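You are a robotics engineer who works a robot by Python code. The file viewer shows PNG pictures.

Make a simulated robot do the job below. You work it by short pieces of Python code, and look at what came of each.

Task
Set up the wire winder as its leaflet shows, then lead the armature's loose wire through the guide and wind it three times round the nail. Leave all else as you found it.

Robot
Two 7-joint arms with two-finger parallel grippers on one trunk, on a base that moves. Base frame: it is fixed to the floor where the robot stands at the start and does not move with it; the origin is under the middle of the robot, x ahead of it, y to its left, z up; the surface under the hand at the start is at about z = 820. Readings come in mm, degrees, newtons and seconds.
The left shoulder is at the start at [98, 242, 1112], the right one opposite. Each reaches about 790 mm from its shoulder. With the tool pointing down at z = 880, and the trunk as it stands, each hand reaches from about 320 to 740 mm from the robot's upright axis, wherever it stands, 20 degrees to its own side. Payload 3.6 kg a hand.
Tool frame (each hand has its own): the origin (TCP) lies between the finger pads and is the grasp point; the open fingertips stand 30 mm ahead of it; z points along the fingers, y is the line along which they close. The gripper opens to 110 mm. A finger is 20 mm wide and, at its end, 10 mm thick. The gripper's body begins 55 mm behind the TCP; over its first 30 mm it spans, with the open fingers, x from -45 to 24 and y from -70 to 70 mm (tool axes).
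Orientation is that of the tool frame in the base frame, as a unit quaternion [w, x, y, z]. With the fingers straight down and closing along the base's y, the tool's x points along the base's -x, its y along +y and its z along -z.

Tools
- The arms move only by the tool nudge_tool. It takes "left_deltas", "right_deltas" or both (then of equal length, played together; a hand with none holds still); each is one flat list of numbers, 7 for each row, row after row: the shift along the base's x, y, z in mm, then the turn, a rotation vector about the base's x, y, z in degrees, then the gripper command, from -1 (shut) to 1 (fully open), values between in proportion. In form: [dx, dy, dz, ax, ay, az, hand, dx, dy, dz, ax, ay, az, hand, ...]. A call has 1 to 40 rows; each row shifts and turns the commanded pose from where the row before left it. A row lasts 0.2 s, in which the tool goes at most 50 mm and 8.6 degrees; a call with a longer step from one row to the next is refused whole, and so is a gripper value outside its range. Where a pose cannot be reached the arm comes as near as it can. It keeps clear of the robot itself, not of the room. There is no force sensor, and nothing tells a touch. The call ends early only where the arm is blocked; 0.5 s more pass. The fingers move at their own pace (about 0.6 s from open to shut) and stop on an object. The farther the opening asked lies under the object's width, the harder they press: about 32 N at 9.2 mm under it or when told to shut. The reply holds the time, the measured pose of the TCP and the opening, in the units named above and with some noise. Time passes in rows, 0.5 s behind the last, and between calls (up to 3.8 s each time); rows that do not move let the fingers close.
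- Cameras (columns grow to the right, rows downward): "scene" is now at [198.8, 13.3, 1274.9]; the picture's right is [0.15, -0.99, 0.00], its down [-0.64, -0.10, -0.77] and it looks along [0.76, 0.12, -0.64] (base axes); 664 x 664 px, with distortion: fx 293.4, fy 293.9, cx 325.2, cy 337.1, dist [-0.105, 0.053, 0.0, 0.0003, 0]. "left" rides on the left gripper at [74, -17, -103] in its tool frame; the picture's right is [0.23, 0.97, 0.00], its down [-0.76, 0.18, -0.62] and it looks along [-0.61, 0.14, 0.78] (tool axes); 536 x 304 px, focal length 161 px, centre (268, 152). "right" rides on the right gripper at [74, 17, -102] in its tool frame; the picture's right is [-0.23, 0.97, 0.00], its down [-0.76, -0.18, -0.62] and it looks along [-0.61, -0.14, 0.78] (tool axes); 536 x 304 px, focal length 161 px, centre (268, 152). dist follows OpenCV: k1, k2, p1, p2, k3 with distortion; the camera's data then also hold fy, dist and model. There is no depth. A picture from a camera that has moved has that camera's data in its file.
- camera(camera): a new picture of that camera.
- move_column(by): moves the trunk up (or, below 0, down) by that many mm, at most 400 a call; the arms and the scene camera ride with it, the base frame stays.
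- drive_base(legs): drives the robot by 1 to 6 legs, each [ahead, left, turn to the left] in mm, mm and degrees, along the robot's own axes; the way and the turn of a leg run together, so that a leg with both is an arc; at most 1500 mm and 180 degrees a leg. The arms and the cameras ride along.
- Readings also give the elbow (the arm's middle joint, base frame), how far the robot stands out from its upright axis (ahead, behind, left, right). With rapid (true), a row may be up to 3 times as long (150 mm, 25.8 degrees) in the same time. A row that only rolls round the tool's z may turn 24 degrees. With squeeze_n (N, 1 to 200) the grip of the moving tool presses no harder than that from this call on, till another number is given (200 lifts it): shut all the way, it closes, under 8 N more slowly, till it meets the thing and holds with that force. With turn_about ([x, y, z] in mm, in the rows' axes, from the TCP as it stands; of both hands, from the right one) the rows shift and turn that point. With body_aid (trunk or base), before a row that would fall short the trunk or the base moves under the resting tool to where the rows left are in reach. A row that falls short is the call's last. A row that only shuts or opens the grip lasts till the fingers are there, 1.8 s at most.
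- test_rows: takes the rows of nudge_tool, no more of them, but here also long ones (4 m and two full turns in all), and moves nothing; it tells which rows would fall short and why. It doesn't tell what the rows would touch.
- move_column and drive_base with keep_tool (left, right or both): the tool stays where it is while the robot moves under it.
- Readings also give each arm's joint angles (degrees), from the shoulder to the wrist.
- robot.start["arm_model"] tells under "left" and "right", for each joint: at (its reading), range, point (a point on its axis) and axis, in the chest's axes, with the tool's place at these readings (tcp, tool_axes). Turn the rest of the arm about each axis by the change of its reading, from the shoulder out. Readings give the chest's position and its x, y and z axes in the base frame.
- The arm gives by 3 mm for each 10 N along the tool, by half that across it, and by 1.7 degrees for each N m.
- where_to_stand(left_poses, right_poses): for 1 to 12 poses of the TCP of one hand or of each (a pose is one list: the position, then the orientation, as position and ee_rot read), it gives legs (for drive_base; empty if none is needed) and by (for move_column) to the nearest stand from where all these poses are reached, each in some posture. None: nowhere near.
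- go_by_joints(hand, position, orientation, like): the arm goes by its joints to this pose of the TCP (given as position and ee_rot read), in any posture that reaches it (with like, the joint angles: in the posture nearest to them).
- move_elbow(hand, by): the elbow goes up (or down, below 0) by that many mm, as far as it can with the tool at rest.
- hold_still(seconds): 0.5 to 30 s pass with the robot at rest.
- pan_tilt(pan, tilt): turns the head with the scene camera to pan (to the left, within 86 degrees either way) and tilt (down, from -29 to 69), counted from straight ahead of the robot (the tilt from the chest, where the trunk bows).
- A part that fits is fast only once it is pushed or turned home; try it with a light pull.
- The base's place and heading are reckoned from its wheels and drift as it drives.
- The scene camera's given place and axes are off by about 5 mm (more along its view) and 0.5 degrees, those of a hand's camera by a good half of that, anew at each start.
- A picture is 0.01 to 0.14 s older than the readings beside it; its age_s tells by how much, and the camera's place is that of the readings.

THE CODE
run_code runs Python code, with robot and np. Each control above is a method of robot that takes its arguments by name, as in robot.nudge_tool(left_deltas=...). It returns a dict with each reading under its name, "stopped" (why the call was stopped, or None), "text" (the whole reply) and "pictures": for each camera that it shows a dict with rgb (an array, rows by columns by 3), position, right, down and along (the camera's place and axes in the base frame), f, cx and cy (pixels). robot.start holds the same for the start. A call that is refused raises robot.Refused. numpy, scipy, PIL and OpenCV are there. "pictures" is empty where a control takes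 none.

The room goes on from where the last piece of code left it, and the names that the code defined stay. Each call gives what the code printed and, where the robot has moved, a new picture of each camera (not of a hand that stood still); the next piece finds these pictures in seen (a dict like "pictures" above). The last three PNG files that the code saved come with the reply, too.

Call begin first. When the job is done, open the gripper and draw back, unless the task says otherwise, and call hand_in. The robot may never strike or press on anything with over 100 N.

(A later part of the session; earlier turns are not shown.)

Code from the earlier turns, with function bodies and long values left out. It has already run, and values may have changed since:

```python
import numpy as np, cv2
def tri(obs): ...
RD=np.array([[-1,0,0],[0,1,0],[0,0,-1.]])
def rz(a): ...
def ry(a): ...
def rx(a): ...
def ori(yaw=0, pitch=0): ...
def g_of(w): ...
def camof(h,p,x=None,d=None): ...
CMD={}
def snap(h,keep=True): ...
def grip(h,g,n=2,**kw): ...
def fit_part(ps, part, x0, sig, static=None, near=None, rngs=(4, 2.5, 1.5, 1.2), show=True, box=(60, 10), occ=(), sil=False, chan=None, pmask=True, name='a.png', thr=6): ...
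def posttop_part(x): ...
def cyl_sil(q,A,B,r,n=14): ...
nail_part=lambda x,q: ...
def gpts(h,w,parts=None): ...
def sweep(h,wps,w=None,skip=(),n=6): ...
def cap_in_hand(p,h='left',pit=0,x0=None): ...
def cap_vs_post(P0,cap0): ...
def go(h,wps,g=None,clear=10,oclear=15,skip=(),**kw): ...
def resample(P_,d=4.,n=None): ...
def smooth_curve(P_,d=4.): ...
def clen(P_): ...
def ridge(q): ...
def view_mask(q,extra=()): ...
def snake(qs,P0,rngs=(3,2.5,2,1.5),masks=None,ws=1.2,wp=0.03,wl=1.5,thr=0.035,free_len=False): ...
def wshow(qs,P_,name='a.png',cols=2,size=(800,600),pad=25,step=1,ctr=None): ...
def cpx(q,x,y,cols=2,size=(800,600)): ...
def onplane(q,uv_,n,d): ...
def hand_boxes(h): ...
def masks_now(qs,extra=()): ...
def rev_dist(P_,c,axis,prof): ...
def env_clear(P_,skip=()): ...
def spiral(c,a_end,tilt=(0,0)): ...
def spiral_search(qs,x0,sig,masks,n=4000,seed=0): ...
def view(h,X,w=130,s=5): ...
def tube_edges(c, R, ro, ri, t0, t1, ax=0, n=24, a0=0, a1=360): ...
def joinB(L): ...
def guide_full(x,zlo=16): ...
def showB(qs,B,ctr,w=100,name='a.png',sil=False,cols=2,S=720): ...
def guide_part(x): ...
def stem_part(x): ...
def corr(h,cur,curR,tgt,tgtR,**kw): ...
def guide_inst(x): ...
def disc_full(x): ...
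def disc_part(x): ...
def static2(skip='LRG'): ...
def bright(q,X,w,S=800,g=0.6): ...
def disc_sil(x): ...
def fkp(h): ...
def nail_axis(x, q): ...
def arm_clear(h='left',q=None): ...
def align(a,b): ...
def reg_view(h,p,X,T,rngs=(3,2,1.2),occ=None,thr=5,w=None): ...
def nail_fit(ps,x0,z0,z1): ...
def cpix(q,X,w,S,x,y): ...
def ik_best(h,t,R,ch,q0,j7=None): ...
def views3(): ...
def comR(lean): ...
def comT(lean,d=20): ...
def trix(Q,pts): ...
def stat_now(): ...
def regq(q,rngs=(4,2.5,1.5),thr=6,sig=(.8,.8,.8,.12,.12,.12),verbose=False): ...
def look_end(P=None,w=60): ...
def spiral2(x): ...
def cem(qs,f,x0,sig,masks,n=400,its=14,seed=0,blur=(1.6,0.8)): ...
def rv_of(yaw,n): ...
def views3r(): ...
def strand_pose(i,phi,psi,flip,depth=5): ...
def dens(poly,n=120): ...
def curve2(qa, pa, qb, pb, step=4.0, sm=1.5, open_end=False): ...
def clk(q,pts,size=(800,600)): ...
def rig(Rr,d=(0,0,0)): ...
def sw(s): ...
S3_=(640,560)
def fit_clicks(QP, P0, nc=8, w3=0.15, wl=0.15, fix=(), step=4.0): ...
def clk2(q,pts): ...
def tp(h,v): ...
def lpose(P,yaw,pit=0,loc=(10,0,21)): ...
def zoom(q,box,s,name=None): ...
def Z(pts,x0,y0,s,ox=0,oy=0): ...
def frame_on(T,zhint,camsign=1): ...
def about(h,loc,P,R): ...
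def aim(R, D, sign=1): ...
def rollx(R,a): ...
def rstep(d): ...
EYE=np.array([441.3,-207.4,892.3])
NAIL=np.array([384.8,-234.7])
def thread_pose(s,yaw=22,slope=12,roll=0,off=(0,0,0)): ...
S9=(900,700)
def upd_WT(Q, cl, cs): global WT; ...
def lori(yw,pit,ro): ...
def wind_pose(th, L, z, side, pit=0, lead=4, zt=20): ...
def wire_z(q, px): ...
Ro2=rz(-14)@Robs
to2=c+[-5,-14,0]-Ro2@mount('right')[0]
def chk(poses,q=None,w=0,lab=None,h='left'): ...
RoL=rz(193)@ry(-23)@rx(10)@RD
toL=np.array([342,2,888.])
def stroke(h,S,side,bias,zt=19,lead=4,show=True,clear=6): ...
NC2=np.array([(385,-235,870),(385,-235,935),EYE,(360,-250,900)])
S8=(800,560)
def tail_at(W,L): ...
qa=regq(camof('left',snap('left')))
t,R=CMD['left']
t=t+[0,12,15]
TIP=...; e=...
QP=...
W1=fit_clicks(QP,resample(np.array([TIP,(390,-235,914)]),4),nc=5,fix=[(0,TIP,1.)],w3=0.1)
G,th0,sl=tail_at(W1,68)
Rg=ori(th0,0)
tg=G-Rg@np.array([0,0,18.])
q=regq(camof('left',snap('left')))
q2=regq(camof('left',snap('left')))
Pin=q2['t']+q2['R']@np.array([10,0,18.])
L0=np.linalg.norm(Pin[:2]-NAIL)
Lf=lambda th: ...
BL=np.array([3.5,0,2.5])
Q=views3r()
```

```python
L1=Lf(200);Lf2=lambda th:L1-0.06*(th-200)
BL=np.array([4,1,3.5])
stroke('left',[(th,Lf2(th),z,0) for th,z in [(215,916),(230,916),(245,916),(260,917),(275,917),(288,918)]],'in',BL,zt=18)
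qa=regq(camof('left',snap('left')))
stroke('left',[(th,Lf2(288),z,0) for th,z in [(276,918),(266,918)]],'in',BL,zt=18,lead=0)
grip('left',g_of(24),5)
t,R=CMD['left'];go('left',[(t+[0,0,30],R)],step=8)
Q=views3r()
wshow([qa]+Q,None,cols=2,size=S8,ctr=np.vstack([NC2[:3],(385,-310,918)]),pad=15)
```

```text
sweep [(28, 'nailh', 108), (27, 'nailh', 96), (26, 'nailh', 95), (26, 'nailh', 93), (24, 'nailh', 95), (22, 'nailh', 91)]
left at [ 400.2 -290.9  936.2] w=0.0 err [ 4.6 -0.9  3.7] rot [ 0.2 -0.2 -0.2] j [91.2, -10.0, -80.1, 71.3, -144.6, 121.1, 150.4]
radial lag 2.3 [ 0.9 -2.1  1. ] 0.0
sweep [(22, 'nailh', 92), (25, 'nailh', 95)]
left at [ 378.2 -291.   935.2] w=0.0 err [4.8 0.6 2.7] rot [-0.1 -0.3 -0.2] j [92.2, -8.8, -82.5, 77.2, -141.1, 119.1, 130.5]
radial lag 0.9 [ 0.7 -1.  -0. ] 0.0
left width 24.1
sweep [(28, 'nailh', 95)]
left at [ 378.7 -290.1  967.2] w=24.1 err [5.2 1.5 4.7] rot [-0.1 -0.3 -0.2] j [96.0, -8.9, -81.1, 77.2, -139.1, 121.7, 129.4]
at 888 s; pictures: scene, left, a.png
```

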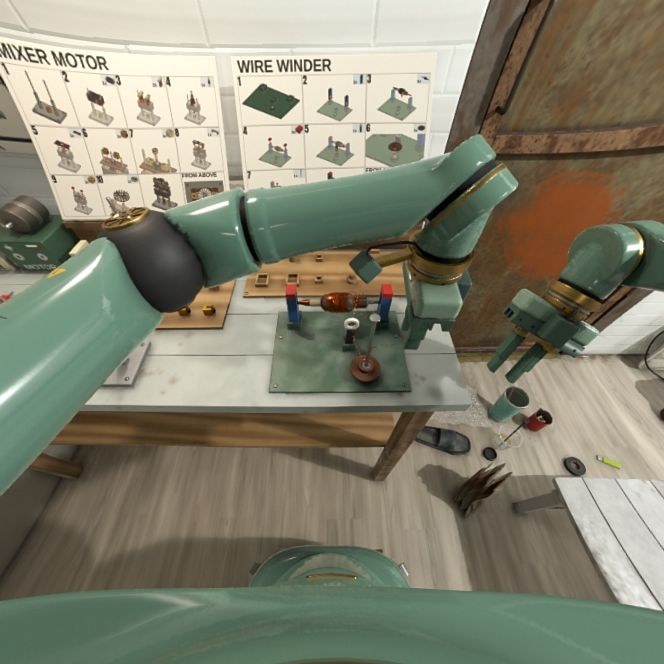

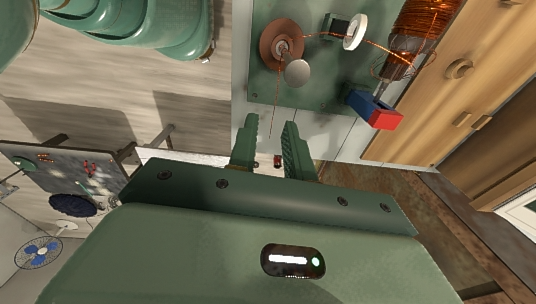

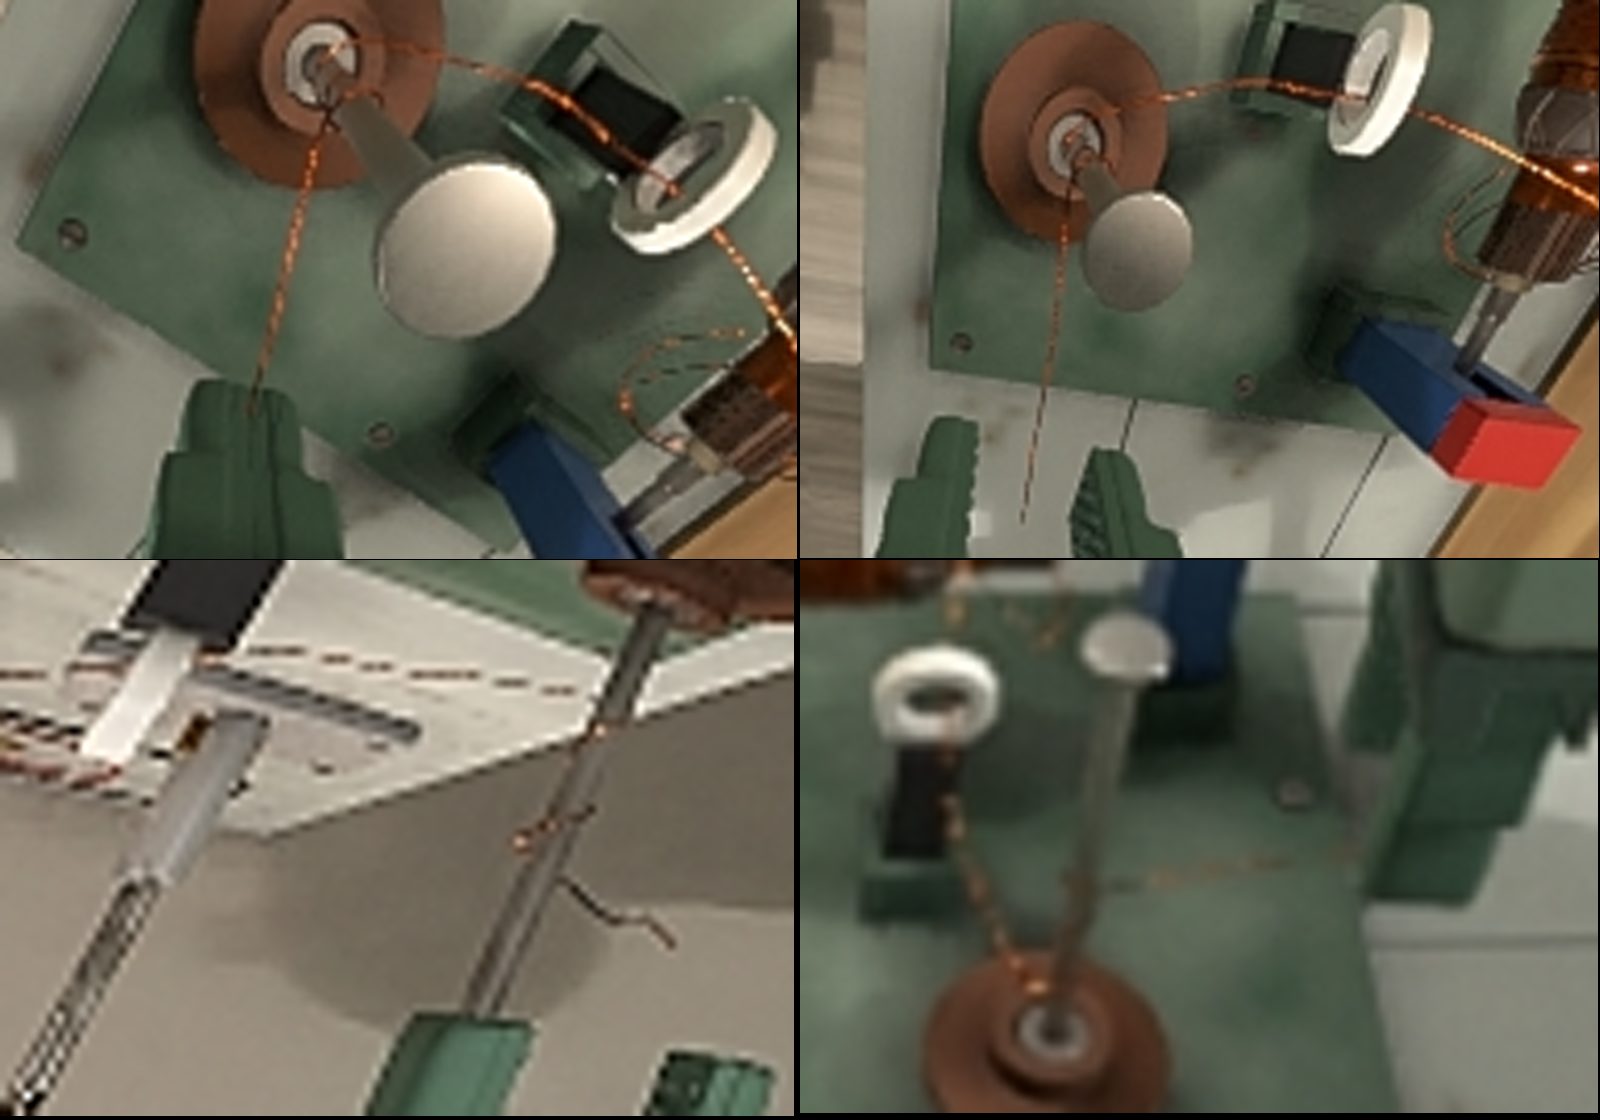

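```python
TIP,e=tri([(Q[0],*cpx(Q[0],1022,523,size=S8)),(Q[1],*cpx(Q[1],673,946,size=S8))]);print(TIP.round(1),e)
QP=[(Q[0],clk(Q[0],[(1023,520),(1040,420),(1055,320),(1066,220)],S8)),(Q[1],clk(Q[1],[(673,946),(650,922),(615,920),(565,882)],S8)),(Q[2],clk(Q[2],[(1130,884),(1170,878),(1270,863),(1345,853)],S8))]
W1=fit_clicks(QP,resample(np.array([TIP,(380,-238,914)]),4),nc=5,fix=[(0,TIP,.5),(4,np.array([380,-238,914.]),4)],w3=0.1);print(W1[::3].round(1))
G,th0,sl=tail_at(W1,58);print(G,th0,sl)
t,R=CMD['left']
go('left',[(t+[-10,-5,55],None),((320,-150,1020),ori(220,8)),(toL+[0,0,70],RoL),(toL,RoL)],step=30);print(arm_clear())
Rg=ori(th0-180,0);tg=G-Rg@np.array([0,0,18.]);BR=np.array([0,-2.5,1.])
go('right',[((365,-430,960),ori(-225,12)),((378,-350,985),Rg),(tg-BR+[0,0,35],Rg)],g=g_of(26),step=25)
Q=views3r();print('wire in tool',((W1[:14:2]-Q[1]['t'])@Q[1]['R']).round(1))
wshow(Q,W1,cols=3,size=S3_)
```

```text
[ 382.1 -314.2  922.5] [array([ 0.1, -0. ]), array([0.1, 0. ])]
rms 0.17 len 78.0
[[ 382.1 -314.2  922.5]
 [ 381.9 -302.4  919.4]
 [ 382.1 -290.1  918.4]
 [ 382.  -277.9  917.7]
 [ 381.4 -265.8  915.9]
 [ 380.7 -253.8  913.4]
 [ 380.4 -241.7  911.1]]
[ 382.02 -294.23  918.6 ] 269.6574396808163 5.1488168414968865
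sweep [(39, 'nailh', 105), (12, 'nailh', 136), (72, 'kit2c', 263), (26, 'table', 387)]
left at [347.2   2.  892.1] w=24.1 err [5.2 0.  4.1] rot [-0.6 -0.1 -0.4] j [81.2, 49.1, -78.7, 109.8, -111.8, 105.7, 40.4]
(70, array([ 241.,  287., 1068.]))
sweep [(50, 'table', 339), (91, 'nailh', 269), (38, 'nailh', 209)]
right at [ 381.8 -296.7  969.1] w=26.2 err [-0.3 -5.  -1.5] rot [-0.1 -0.1  0.2] j [112.4, 34.7, -99.5, 113.4, -113.7, 100.8, 136.1]
wire in tool [[ 19.1  -0.1  48.3]
 [ 11.3   0.1  50.7]
 [  3.2   0.1  51.9]
 [ -5.    0.1  52.5]
 [-13.1   0.1  52.9]
 [-21.3   0.3  53.6]
 [-29.3   0.8  54.9]]
at 896 s; pictures: scene, right, left, a.png
```

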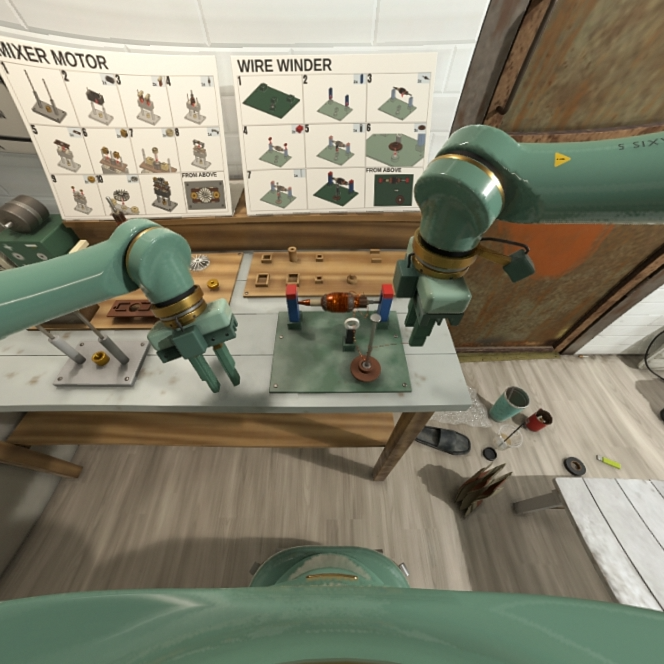

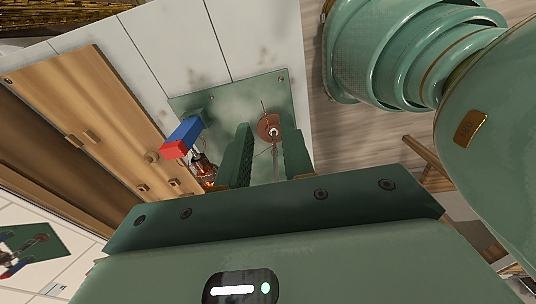

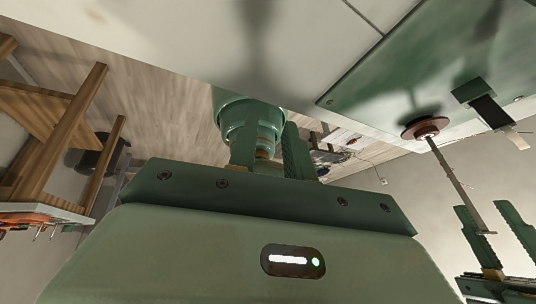

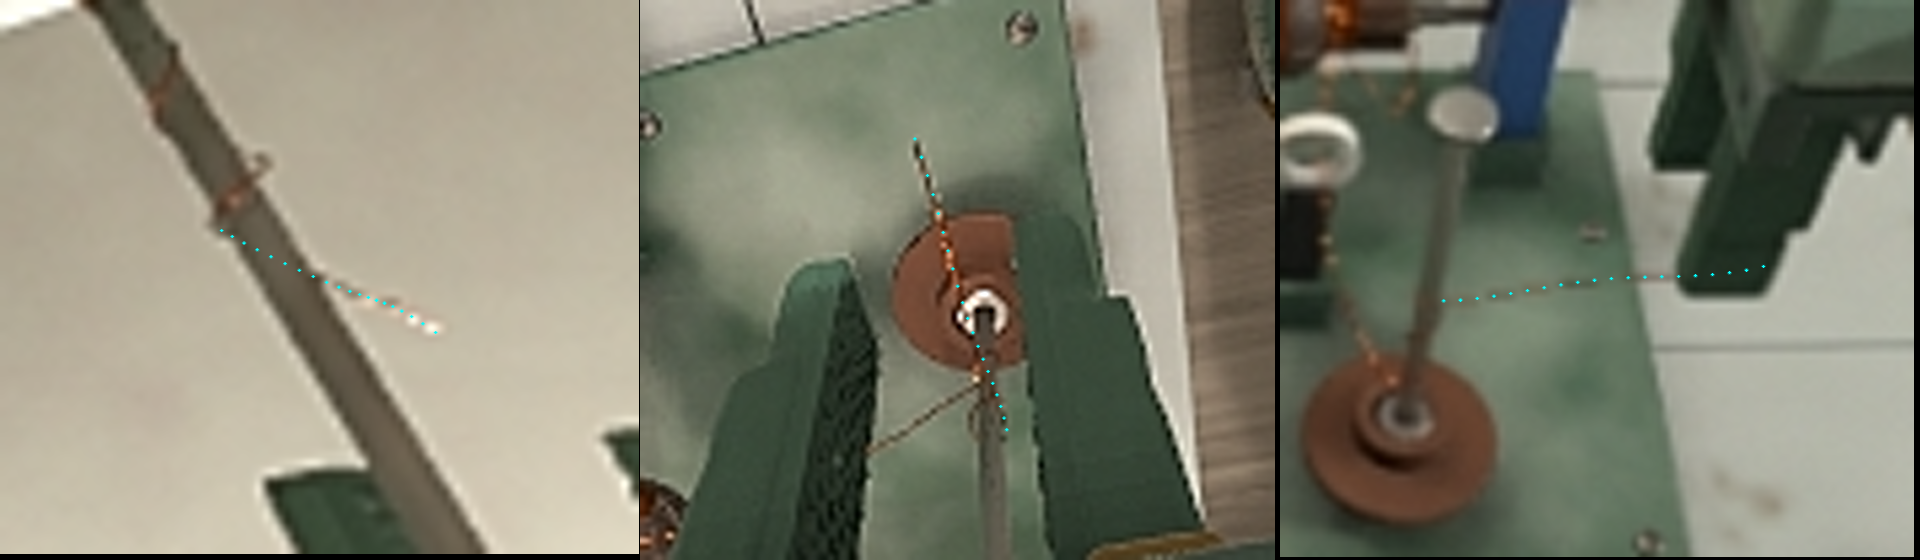

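```python
BR=np.array([0,-4,0.]);tg2=tg+[0,-2,0]
go('right',[(tg2-BR+[0,0,0.5],Rg)],step=10)
grip('right',-1,6,squeeze_n=8)
q2=regq(camof('right',snap('right')));print('wire in tool',((W1[:10:2]-q2['t'])@q2['R']).round(1),(q2['t']-CMD['right'][0]).round(1))
Pin=q2['t']+q2['R']@np.array([-10,0,18.]);L0=np.linalg.norm(Pin[:2]-NAIL);print(Pin.round(1),L0)
Lf=lambda th:L0-0.075*max(0,th-295)
BR=np.array([0.5,-2.5,0.5])
stroke('right',[(th,Lf(th),z,0) for th,z in [(285,919),(300,920),(315,921),(330,922),(345,923),(360,924),(375,925),(390,925),(405,925),(420,924)]],'out',BR,zt=18)
Q=views3r()
wshow([Q[0],Q[2]],None,cols=2,size=S9,ctr=NC2,pad=20)
```

```text
sweep [(19, 'nailh', 203)]
right at [ 381.4 -296.3  938.2] w=26.2 err [-0.6 -4.1  1.1] rot [ 0.1 -0.1  0.3] j [108.5, 34.7, -101.1, 113.4, -116.8, 97.6, 137.9]
right width 0.0
wire in tool [[ 17.8  -0.1  15.7]
 [ 10.    0.1  18. ]
 [  1.9   0.1  19.2]
 [ -6.2   0.   19.8]
 [-14.4   0.   20.2]] [ 0.  -4.1  1.1]
[ 382.1 -286.4  920.2] 51.76028724850396
sweep [(19, 'nailh', 204), (19, 'nailh', 198), (20, 'nailh', 186), (21, 'nailh', 170), (19, 'ring', 155), (7, 'ring', 143), (6, 'ring', 133), (7, 'ring', 115), (7, 'ring', 102), (7, 'ring', 98)]
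right at [ 414.  -190.   941.8] w=0.0 err [ 1.2 -1.8  0.3] rot [-0.3  0.1  0.3] j [114.9, 12.6, -108.6, 94.5, -102.9, 88.3, -12.9]
radial lag 0.2 [-0.3  0.3 -0.2] 0.0
at 907 s; pictures: scene, right, a.png
```

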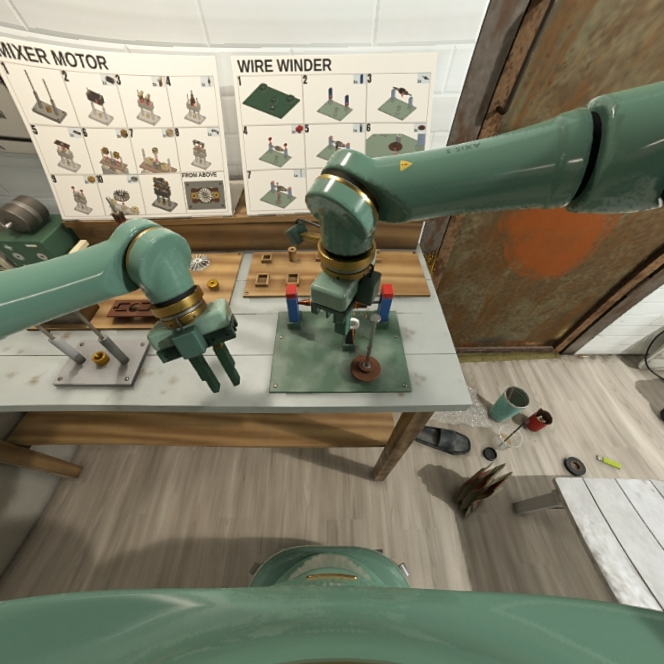

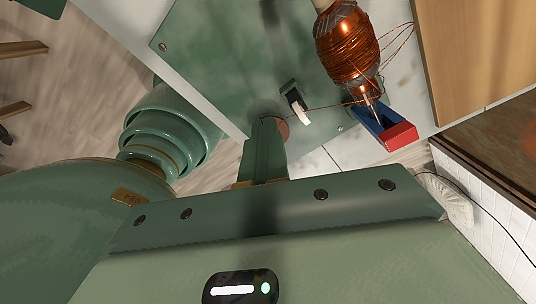

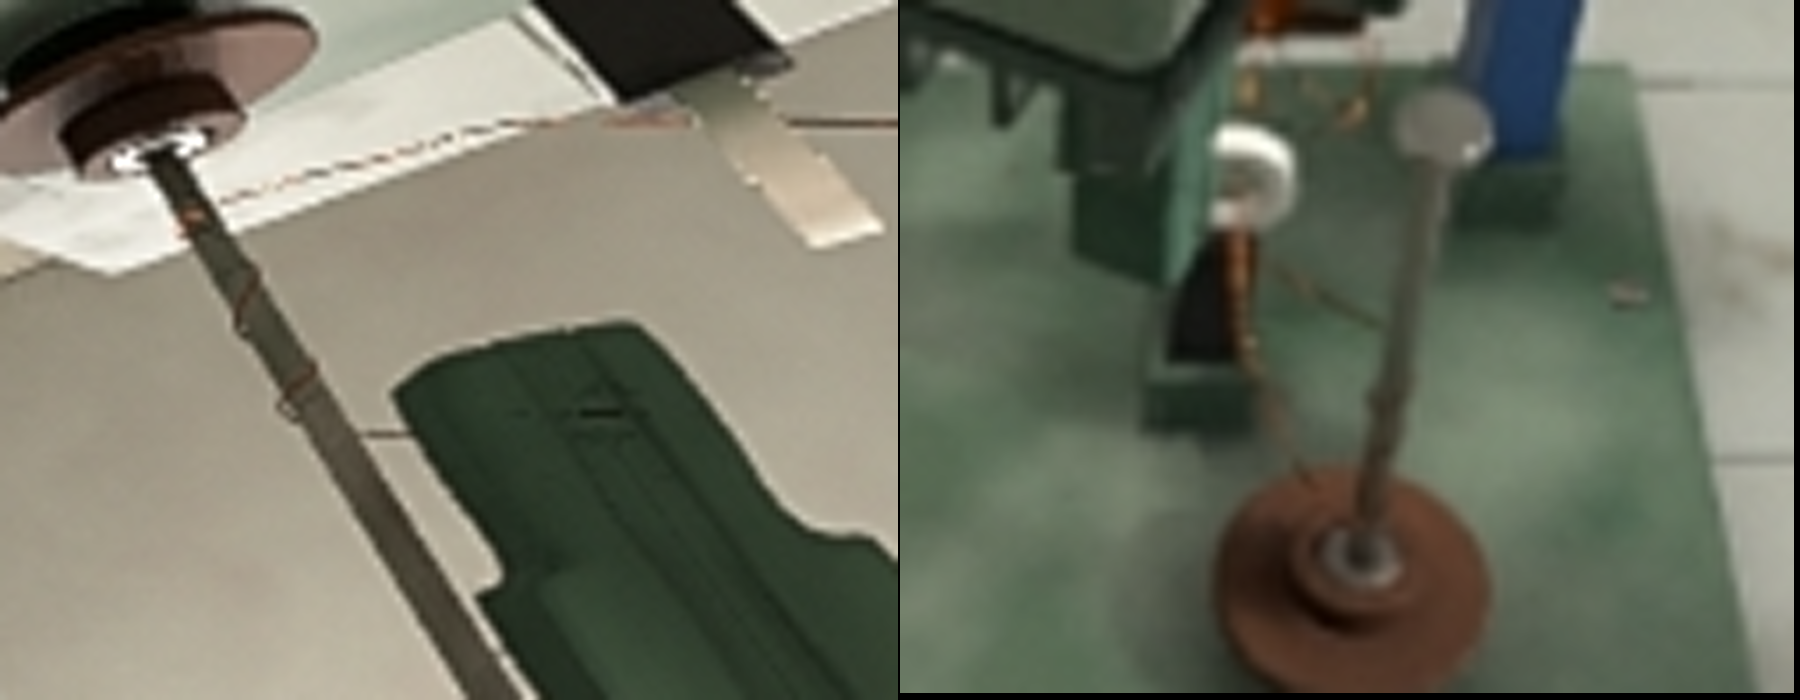

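```python
stroke('right',[(th,Lf(th),z,0) for th,z in [(435,923),(450,922),(465,921),(480,920),(495,920),(510,920),(525,920),(542,920)]],'out',BR,zt=18)
qa=regq(camof('left',snap('left')))
stroke('right',[(th,Lf(542)+.5,z,0) for th,z in [(530,920),(520,920)]],'out',BR,zt=18,lead=0)
grip('right',g_of(22),5)
t,R=CMD['right'];go('right',[(t+[-3,1,32],R)],step=8)
robot.hold_still(seconds=1)
Q=views3r()
wshow([qa]+Q,None,cols=2,size=S8,ctr=np.vstack([NC2,(335,-215,920)]),pad=15)
```

```text
sweep [(19, 'ring', 73), (22, 'nailh', 54), (20, 'nailh', 53), (19, 'nailh', 54), (18, 'nailh', 69), (18, 'nailh', 95), (17, 'nailh', 103), (17, 'nailh', 118)]
right at [ 339.4 -234.2  938.5] w=0.0 err [-1.6 -3.2  1. ] rot [-0.2  0.1  0.1] j [122.3, 20.7, -114.8, 116.6, -100.8, 78.8, -119.7]
radial lag 2.0 [-2.  -0.6  0.6] 0.0
sweep [(17, 'nailh', 119), (17, 'nailh', 109)]
right at [ 342.1 -218.7  939.2] w=0.0 err [-2.3 -4.7  1.7] rot [-0.2 -0.2  0.2] j [121.2, 18.0, -113.5, 114.0, -101.0, 79.9, -93.7]
radial lag 2.6 [-3.5 -1.9  1.8] 0.0
right width 21.9
sweep [(22, 'nailh', 111)]
right at [ 340.5 -216.   970. ] w=21.9 err [-0.8 -3.   0.5] rot [-0.1 -0.1  0.2] j [124.5, 18.5, -110.9, 114.0, -97.7, 83.0, -96.0]
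at 918 s; pictures: scene, right, a.png
```

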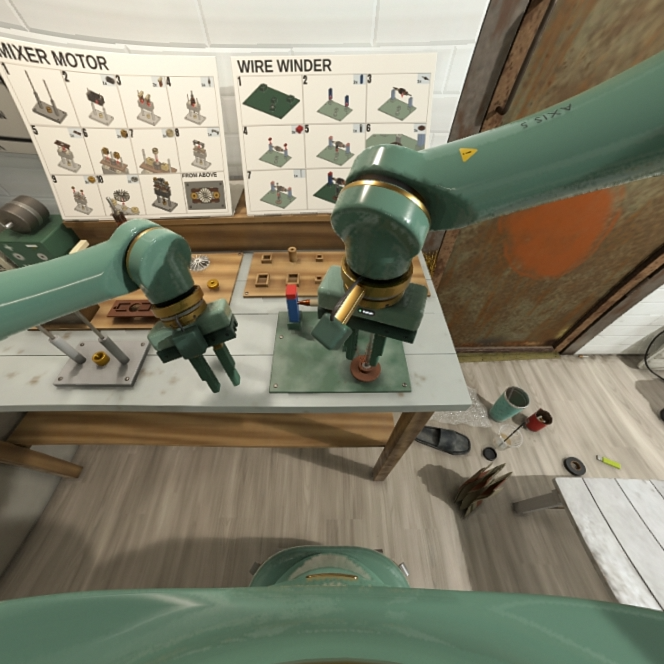

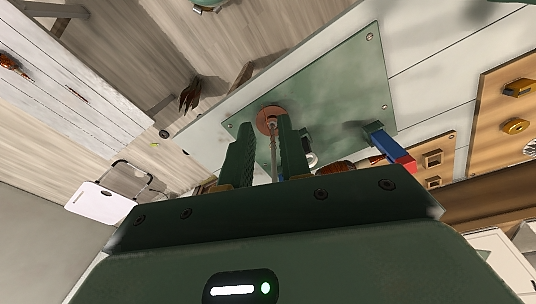

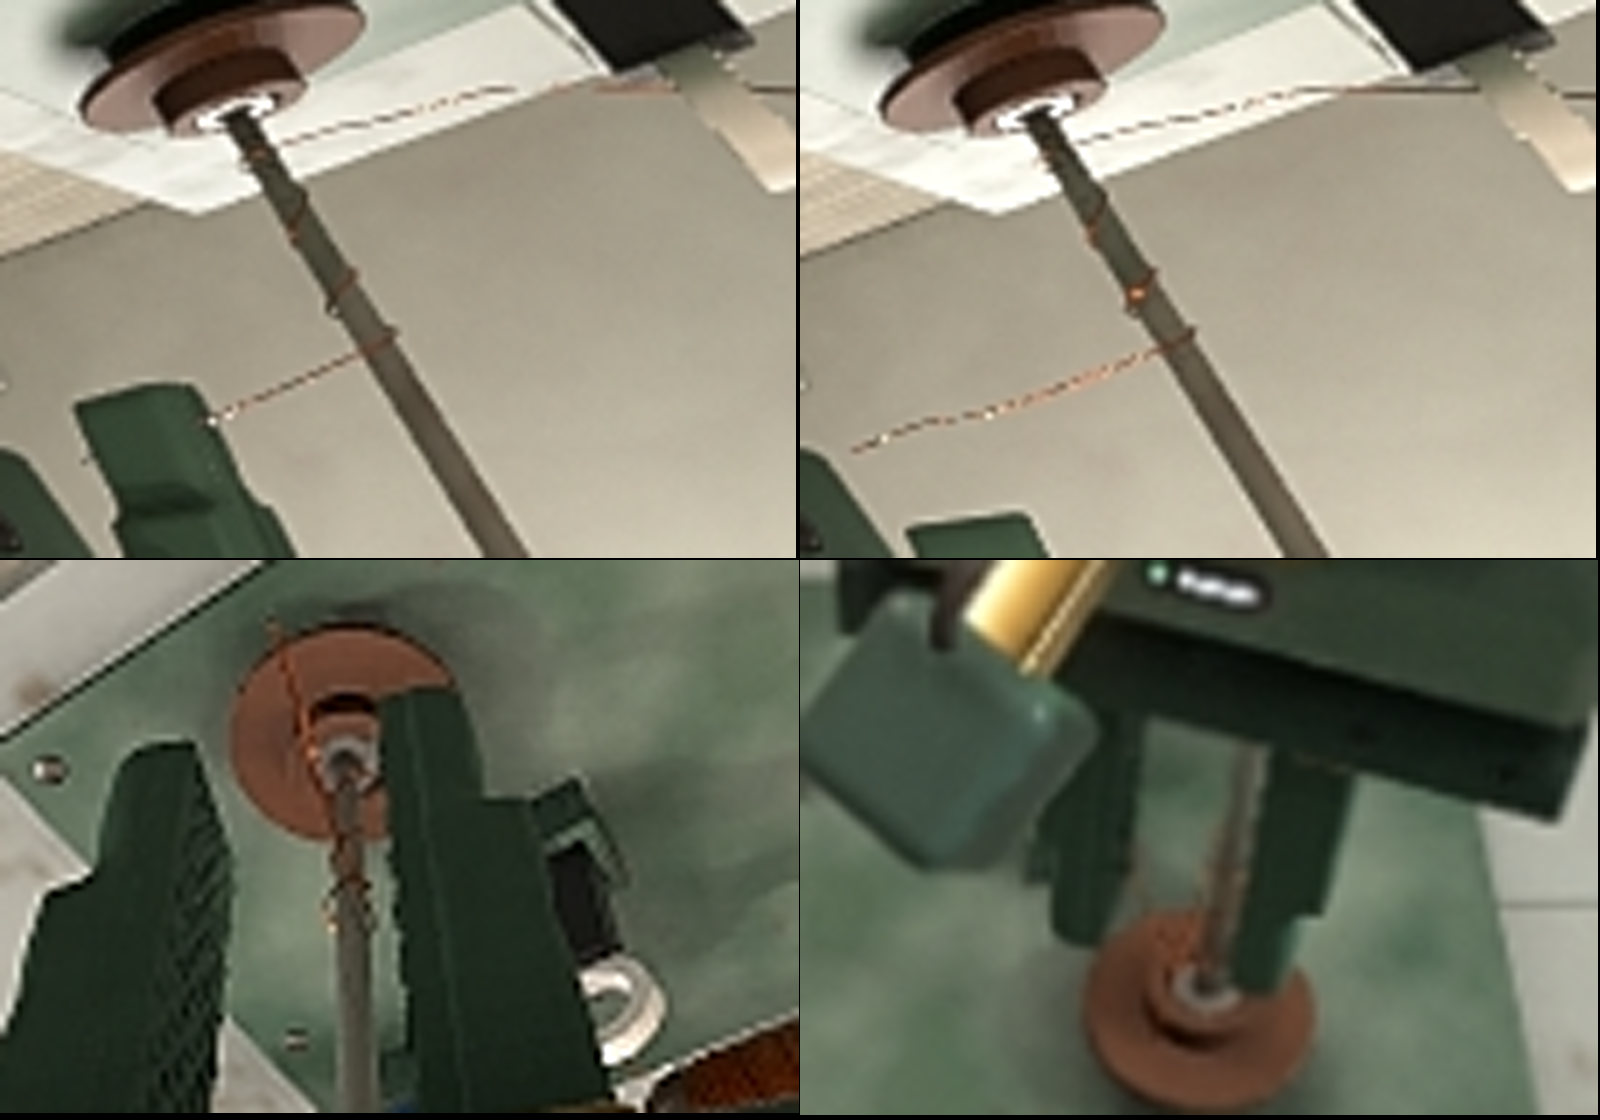

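```python
t,R=CMD['right']
go('right',[(t+[-25,0,45],None),((305,-350,1010),ori(-80,0)),((335,-440,980),ori(-140,10)),(to2+[0,0,30],Ro2),(to2,Ro2)],step=30)
Q=views3r()
wshow(Q,None,cols=3,size=S3_,ctr=np.vstack([NC2,(325,-215,920),(385,-235,845)]),pad=12)
zoom(Q[2],(270,260,430,400),7,'b.png')
```

```text
sweep [(31, 'nailh', 121), (43, 'nailh', 152), (115, 'nailh', 244), (71, 'table', 332), (42, 'table', 389)]
right at [ 363.1 -466.8  895.6] w=21.9 err [ 0.2 -3.7  3.6] rot [ 0.2  0.  -0. ] j [112.1, 62.1, -119.9, 98.9, -79.6, 89.0, 19.0]
at 925 s; pictures: scene, right, a.png, b.png
```

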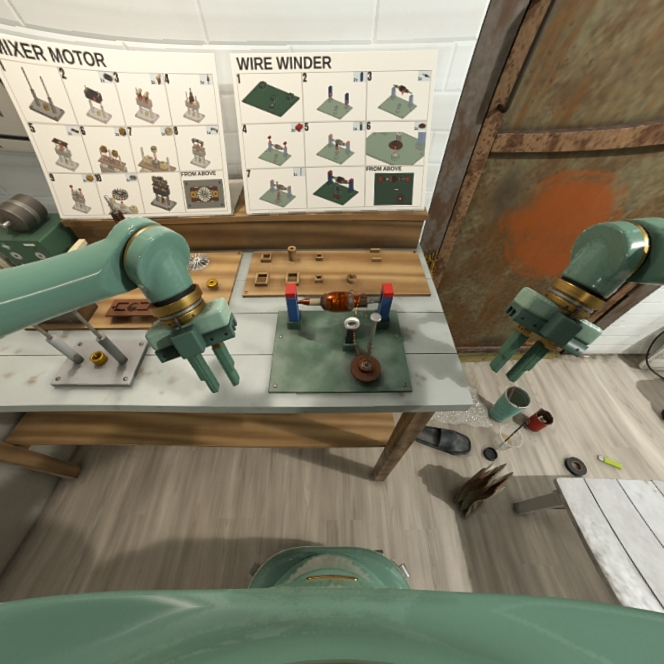

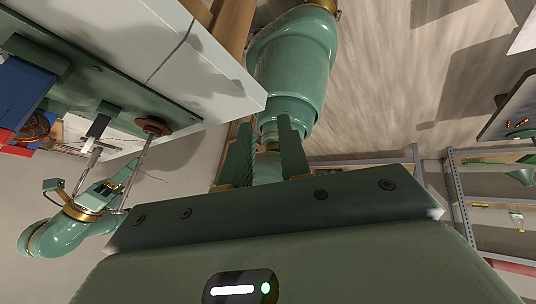

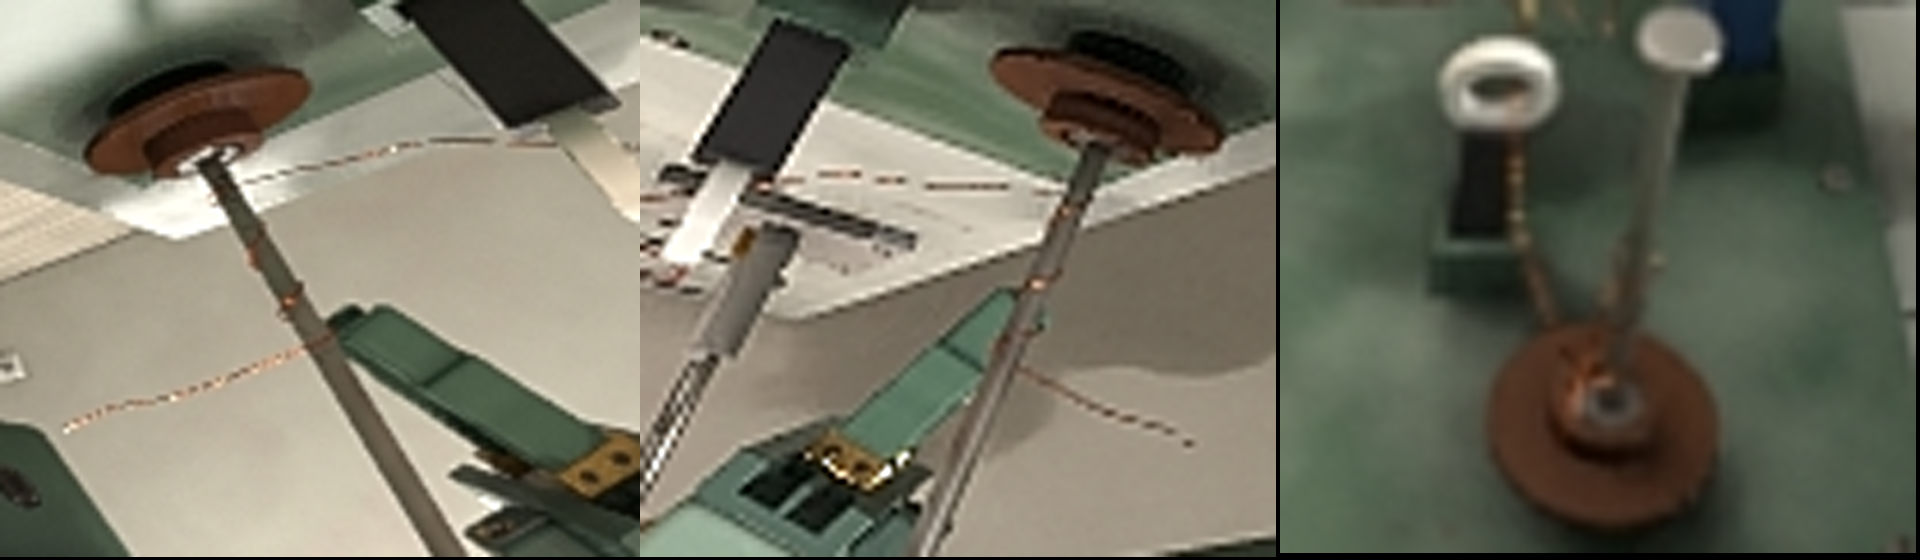

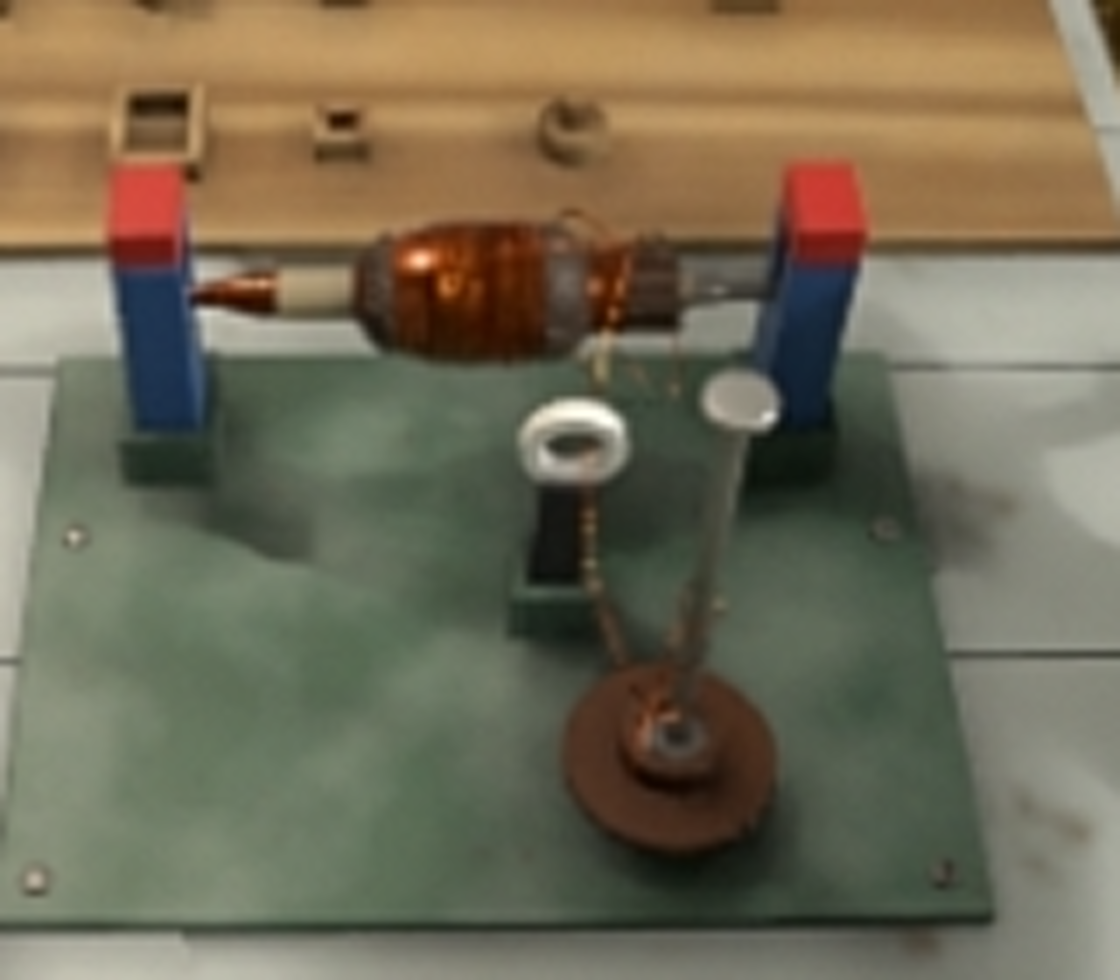

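```python
PS=[]
R=rz(195)@ry(-16)@rx(7)@RD
go('left',[((365,-70,925),R),((375,-135,912),R)],step=25);print(arm_clear());PS.append(('left',snap('left')))
go('right',[((420,-420,935),rz(-185)@ry(-22)@RD),((445,-335,930),rz(-174)@ry(-20)@RD)],step=25);PS.append(('right',snap('right')))
go('left',[((385,-140,985),ori(170,5)),((400,-158,980),ori(95,0))],step=25);PS.append(('left',snap('left')))
qq=[regq(camof(h,p)) for h,p in PS]
x0=np.r_[EYE,0,0,0];xf,Dv=fit_part(PS,guide_inst,x0,[3,3,3,4,4,6],near=EYE,name='a.png')
zoom(qq[0],(270,20,500,250),4.4,'b.png');zoom(qq[1],(0,0,280,200),4.4,'c.png')
```

```text
sweep [(33, 'table', 311), (41, 'nailh', 245)]
left at [ 379.6 -134.3  916.5] w=24.1 err [4.6 0.7 4.5] rot [-0.  -0.2 -0.3] j [88.0, 23.7, -80.3, 99.0, -120.0, 108.2, 55.8]
(80, array([ 317.,  168., 1075.]))
sweep [(46, 'table', 175), (41, 'postR', 97)]
right at [ 443.7 -338.5  932.1] w=21.9 err [-1.3 -3.5  2.1] rot [-0.1  0.2 -0.2] j [116.3, 24.7, -119.4, 81.2, -90.3, 103.0, 8.3]
sweep [(40, 'nailh', 74), (51, 'nailh', 37)]
left at [ 405.9 -157.5  982.5] w=24.1 err [5.9 0.5 2.5] rot [-0.2  0.3 -0.4] j [111.4, 15.1, -95.8, 96.1, -112.7, 103.8, -37.3]
fit [ 442.19 -206.61  892.57    1.39    0.23   -1.23] sd [0.14 0.3  0.23 0.27 0.13 0.22] n [(150, 82), (107, 89), (115, 91)]
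Dv [[ 0.09 -1.35  0.56 -0.13 -0.    0.02]
 [ 0.63 -0.25  1.16  0.05 -0.03 -0.12]
 [-0.5  -0.39  0.09  0.05  0.09  0.05]]
at 932 s; pictures: scene, right, left, a.png, b.png, c.png
```

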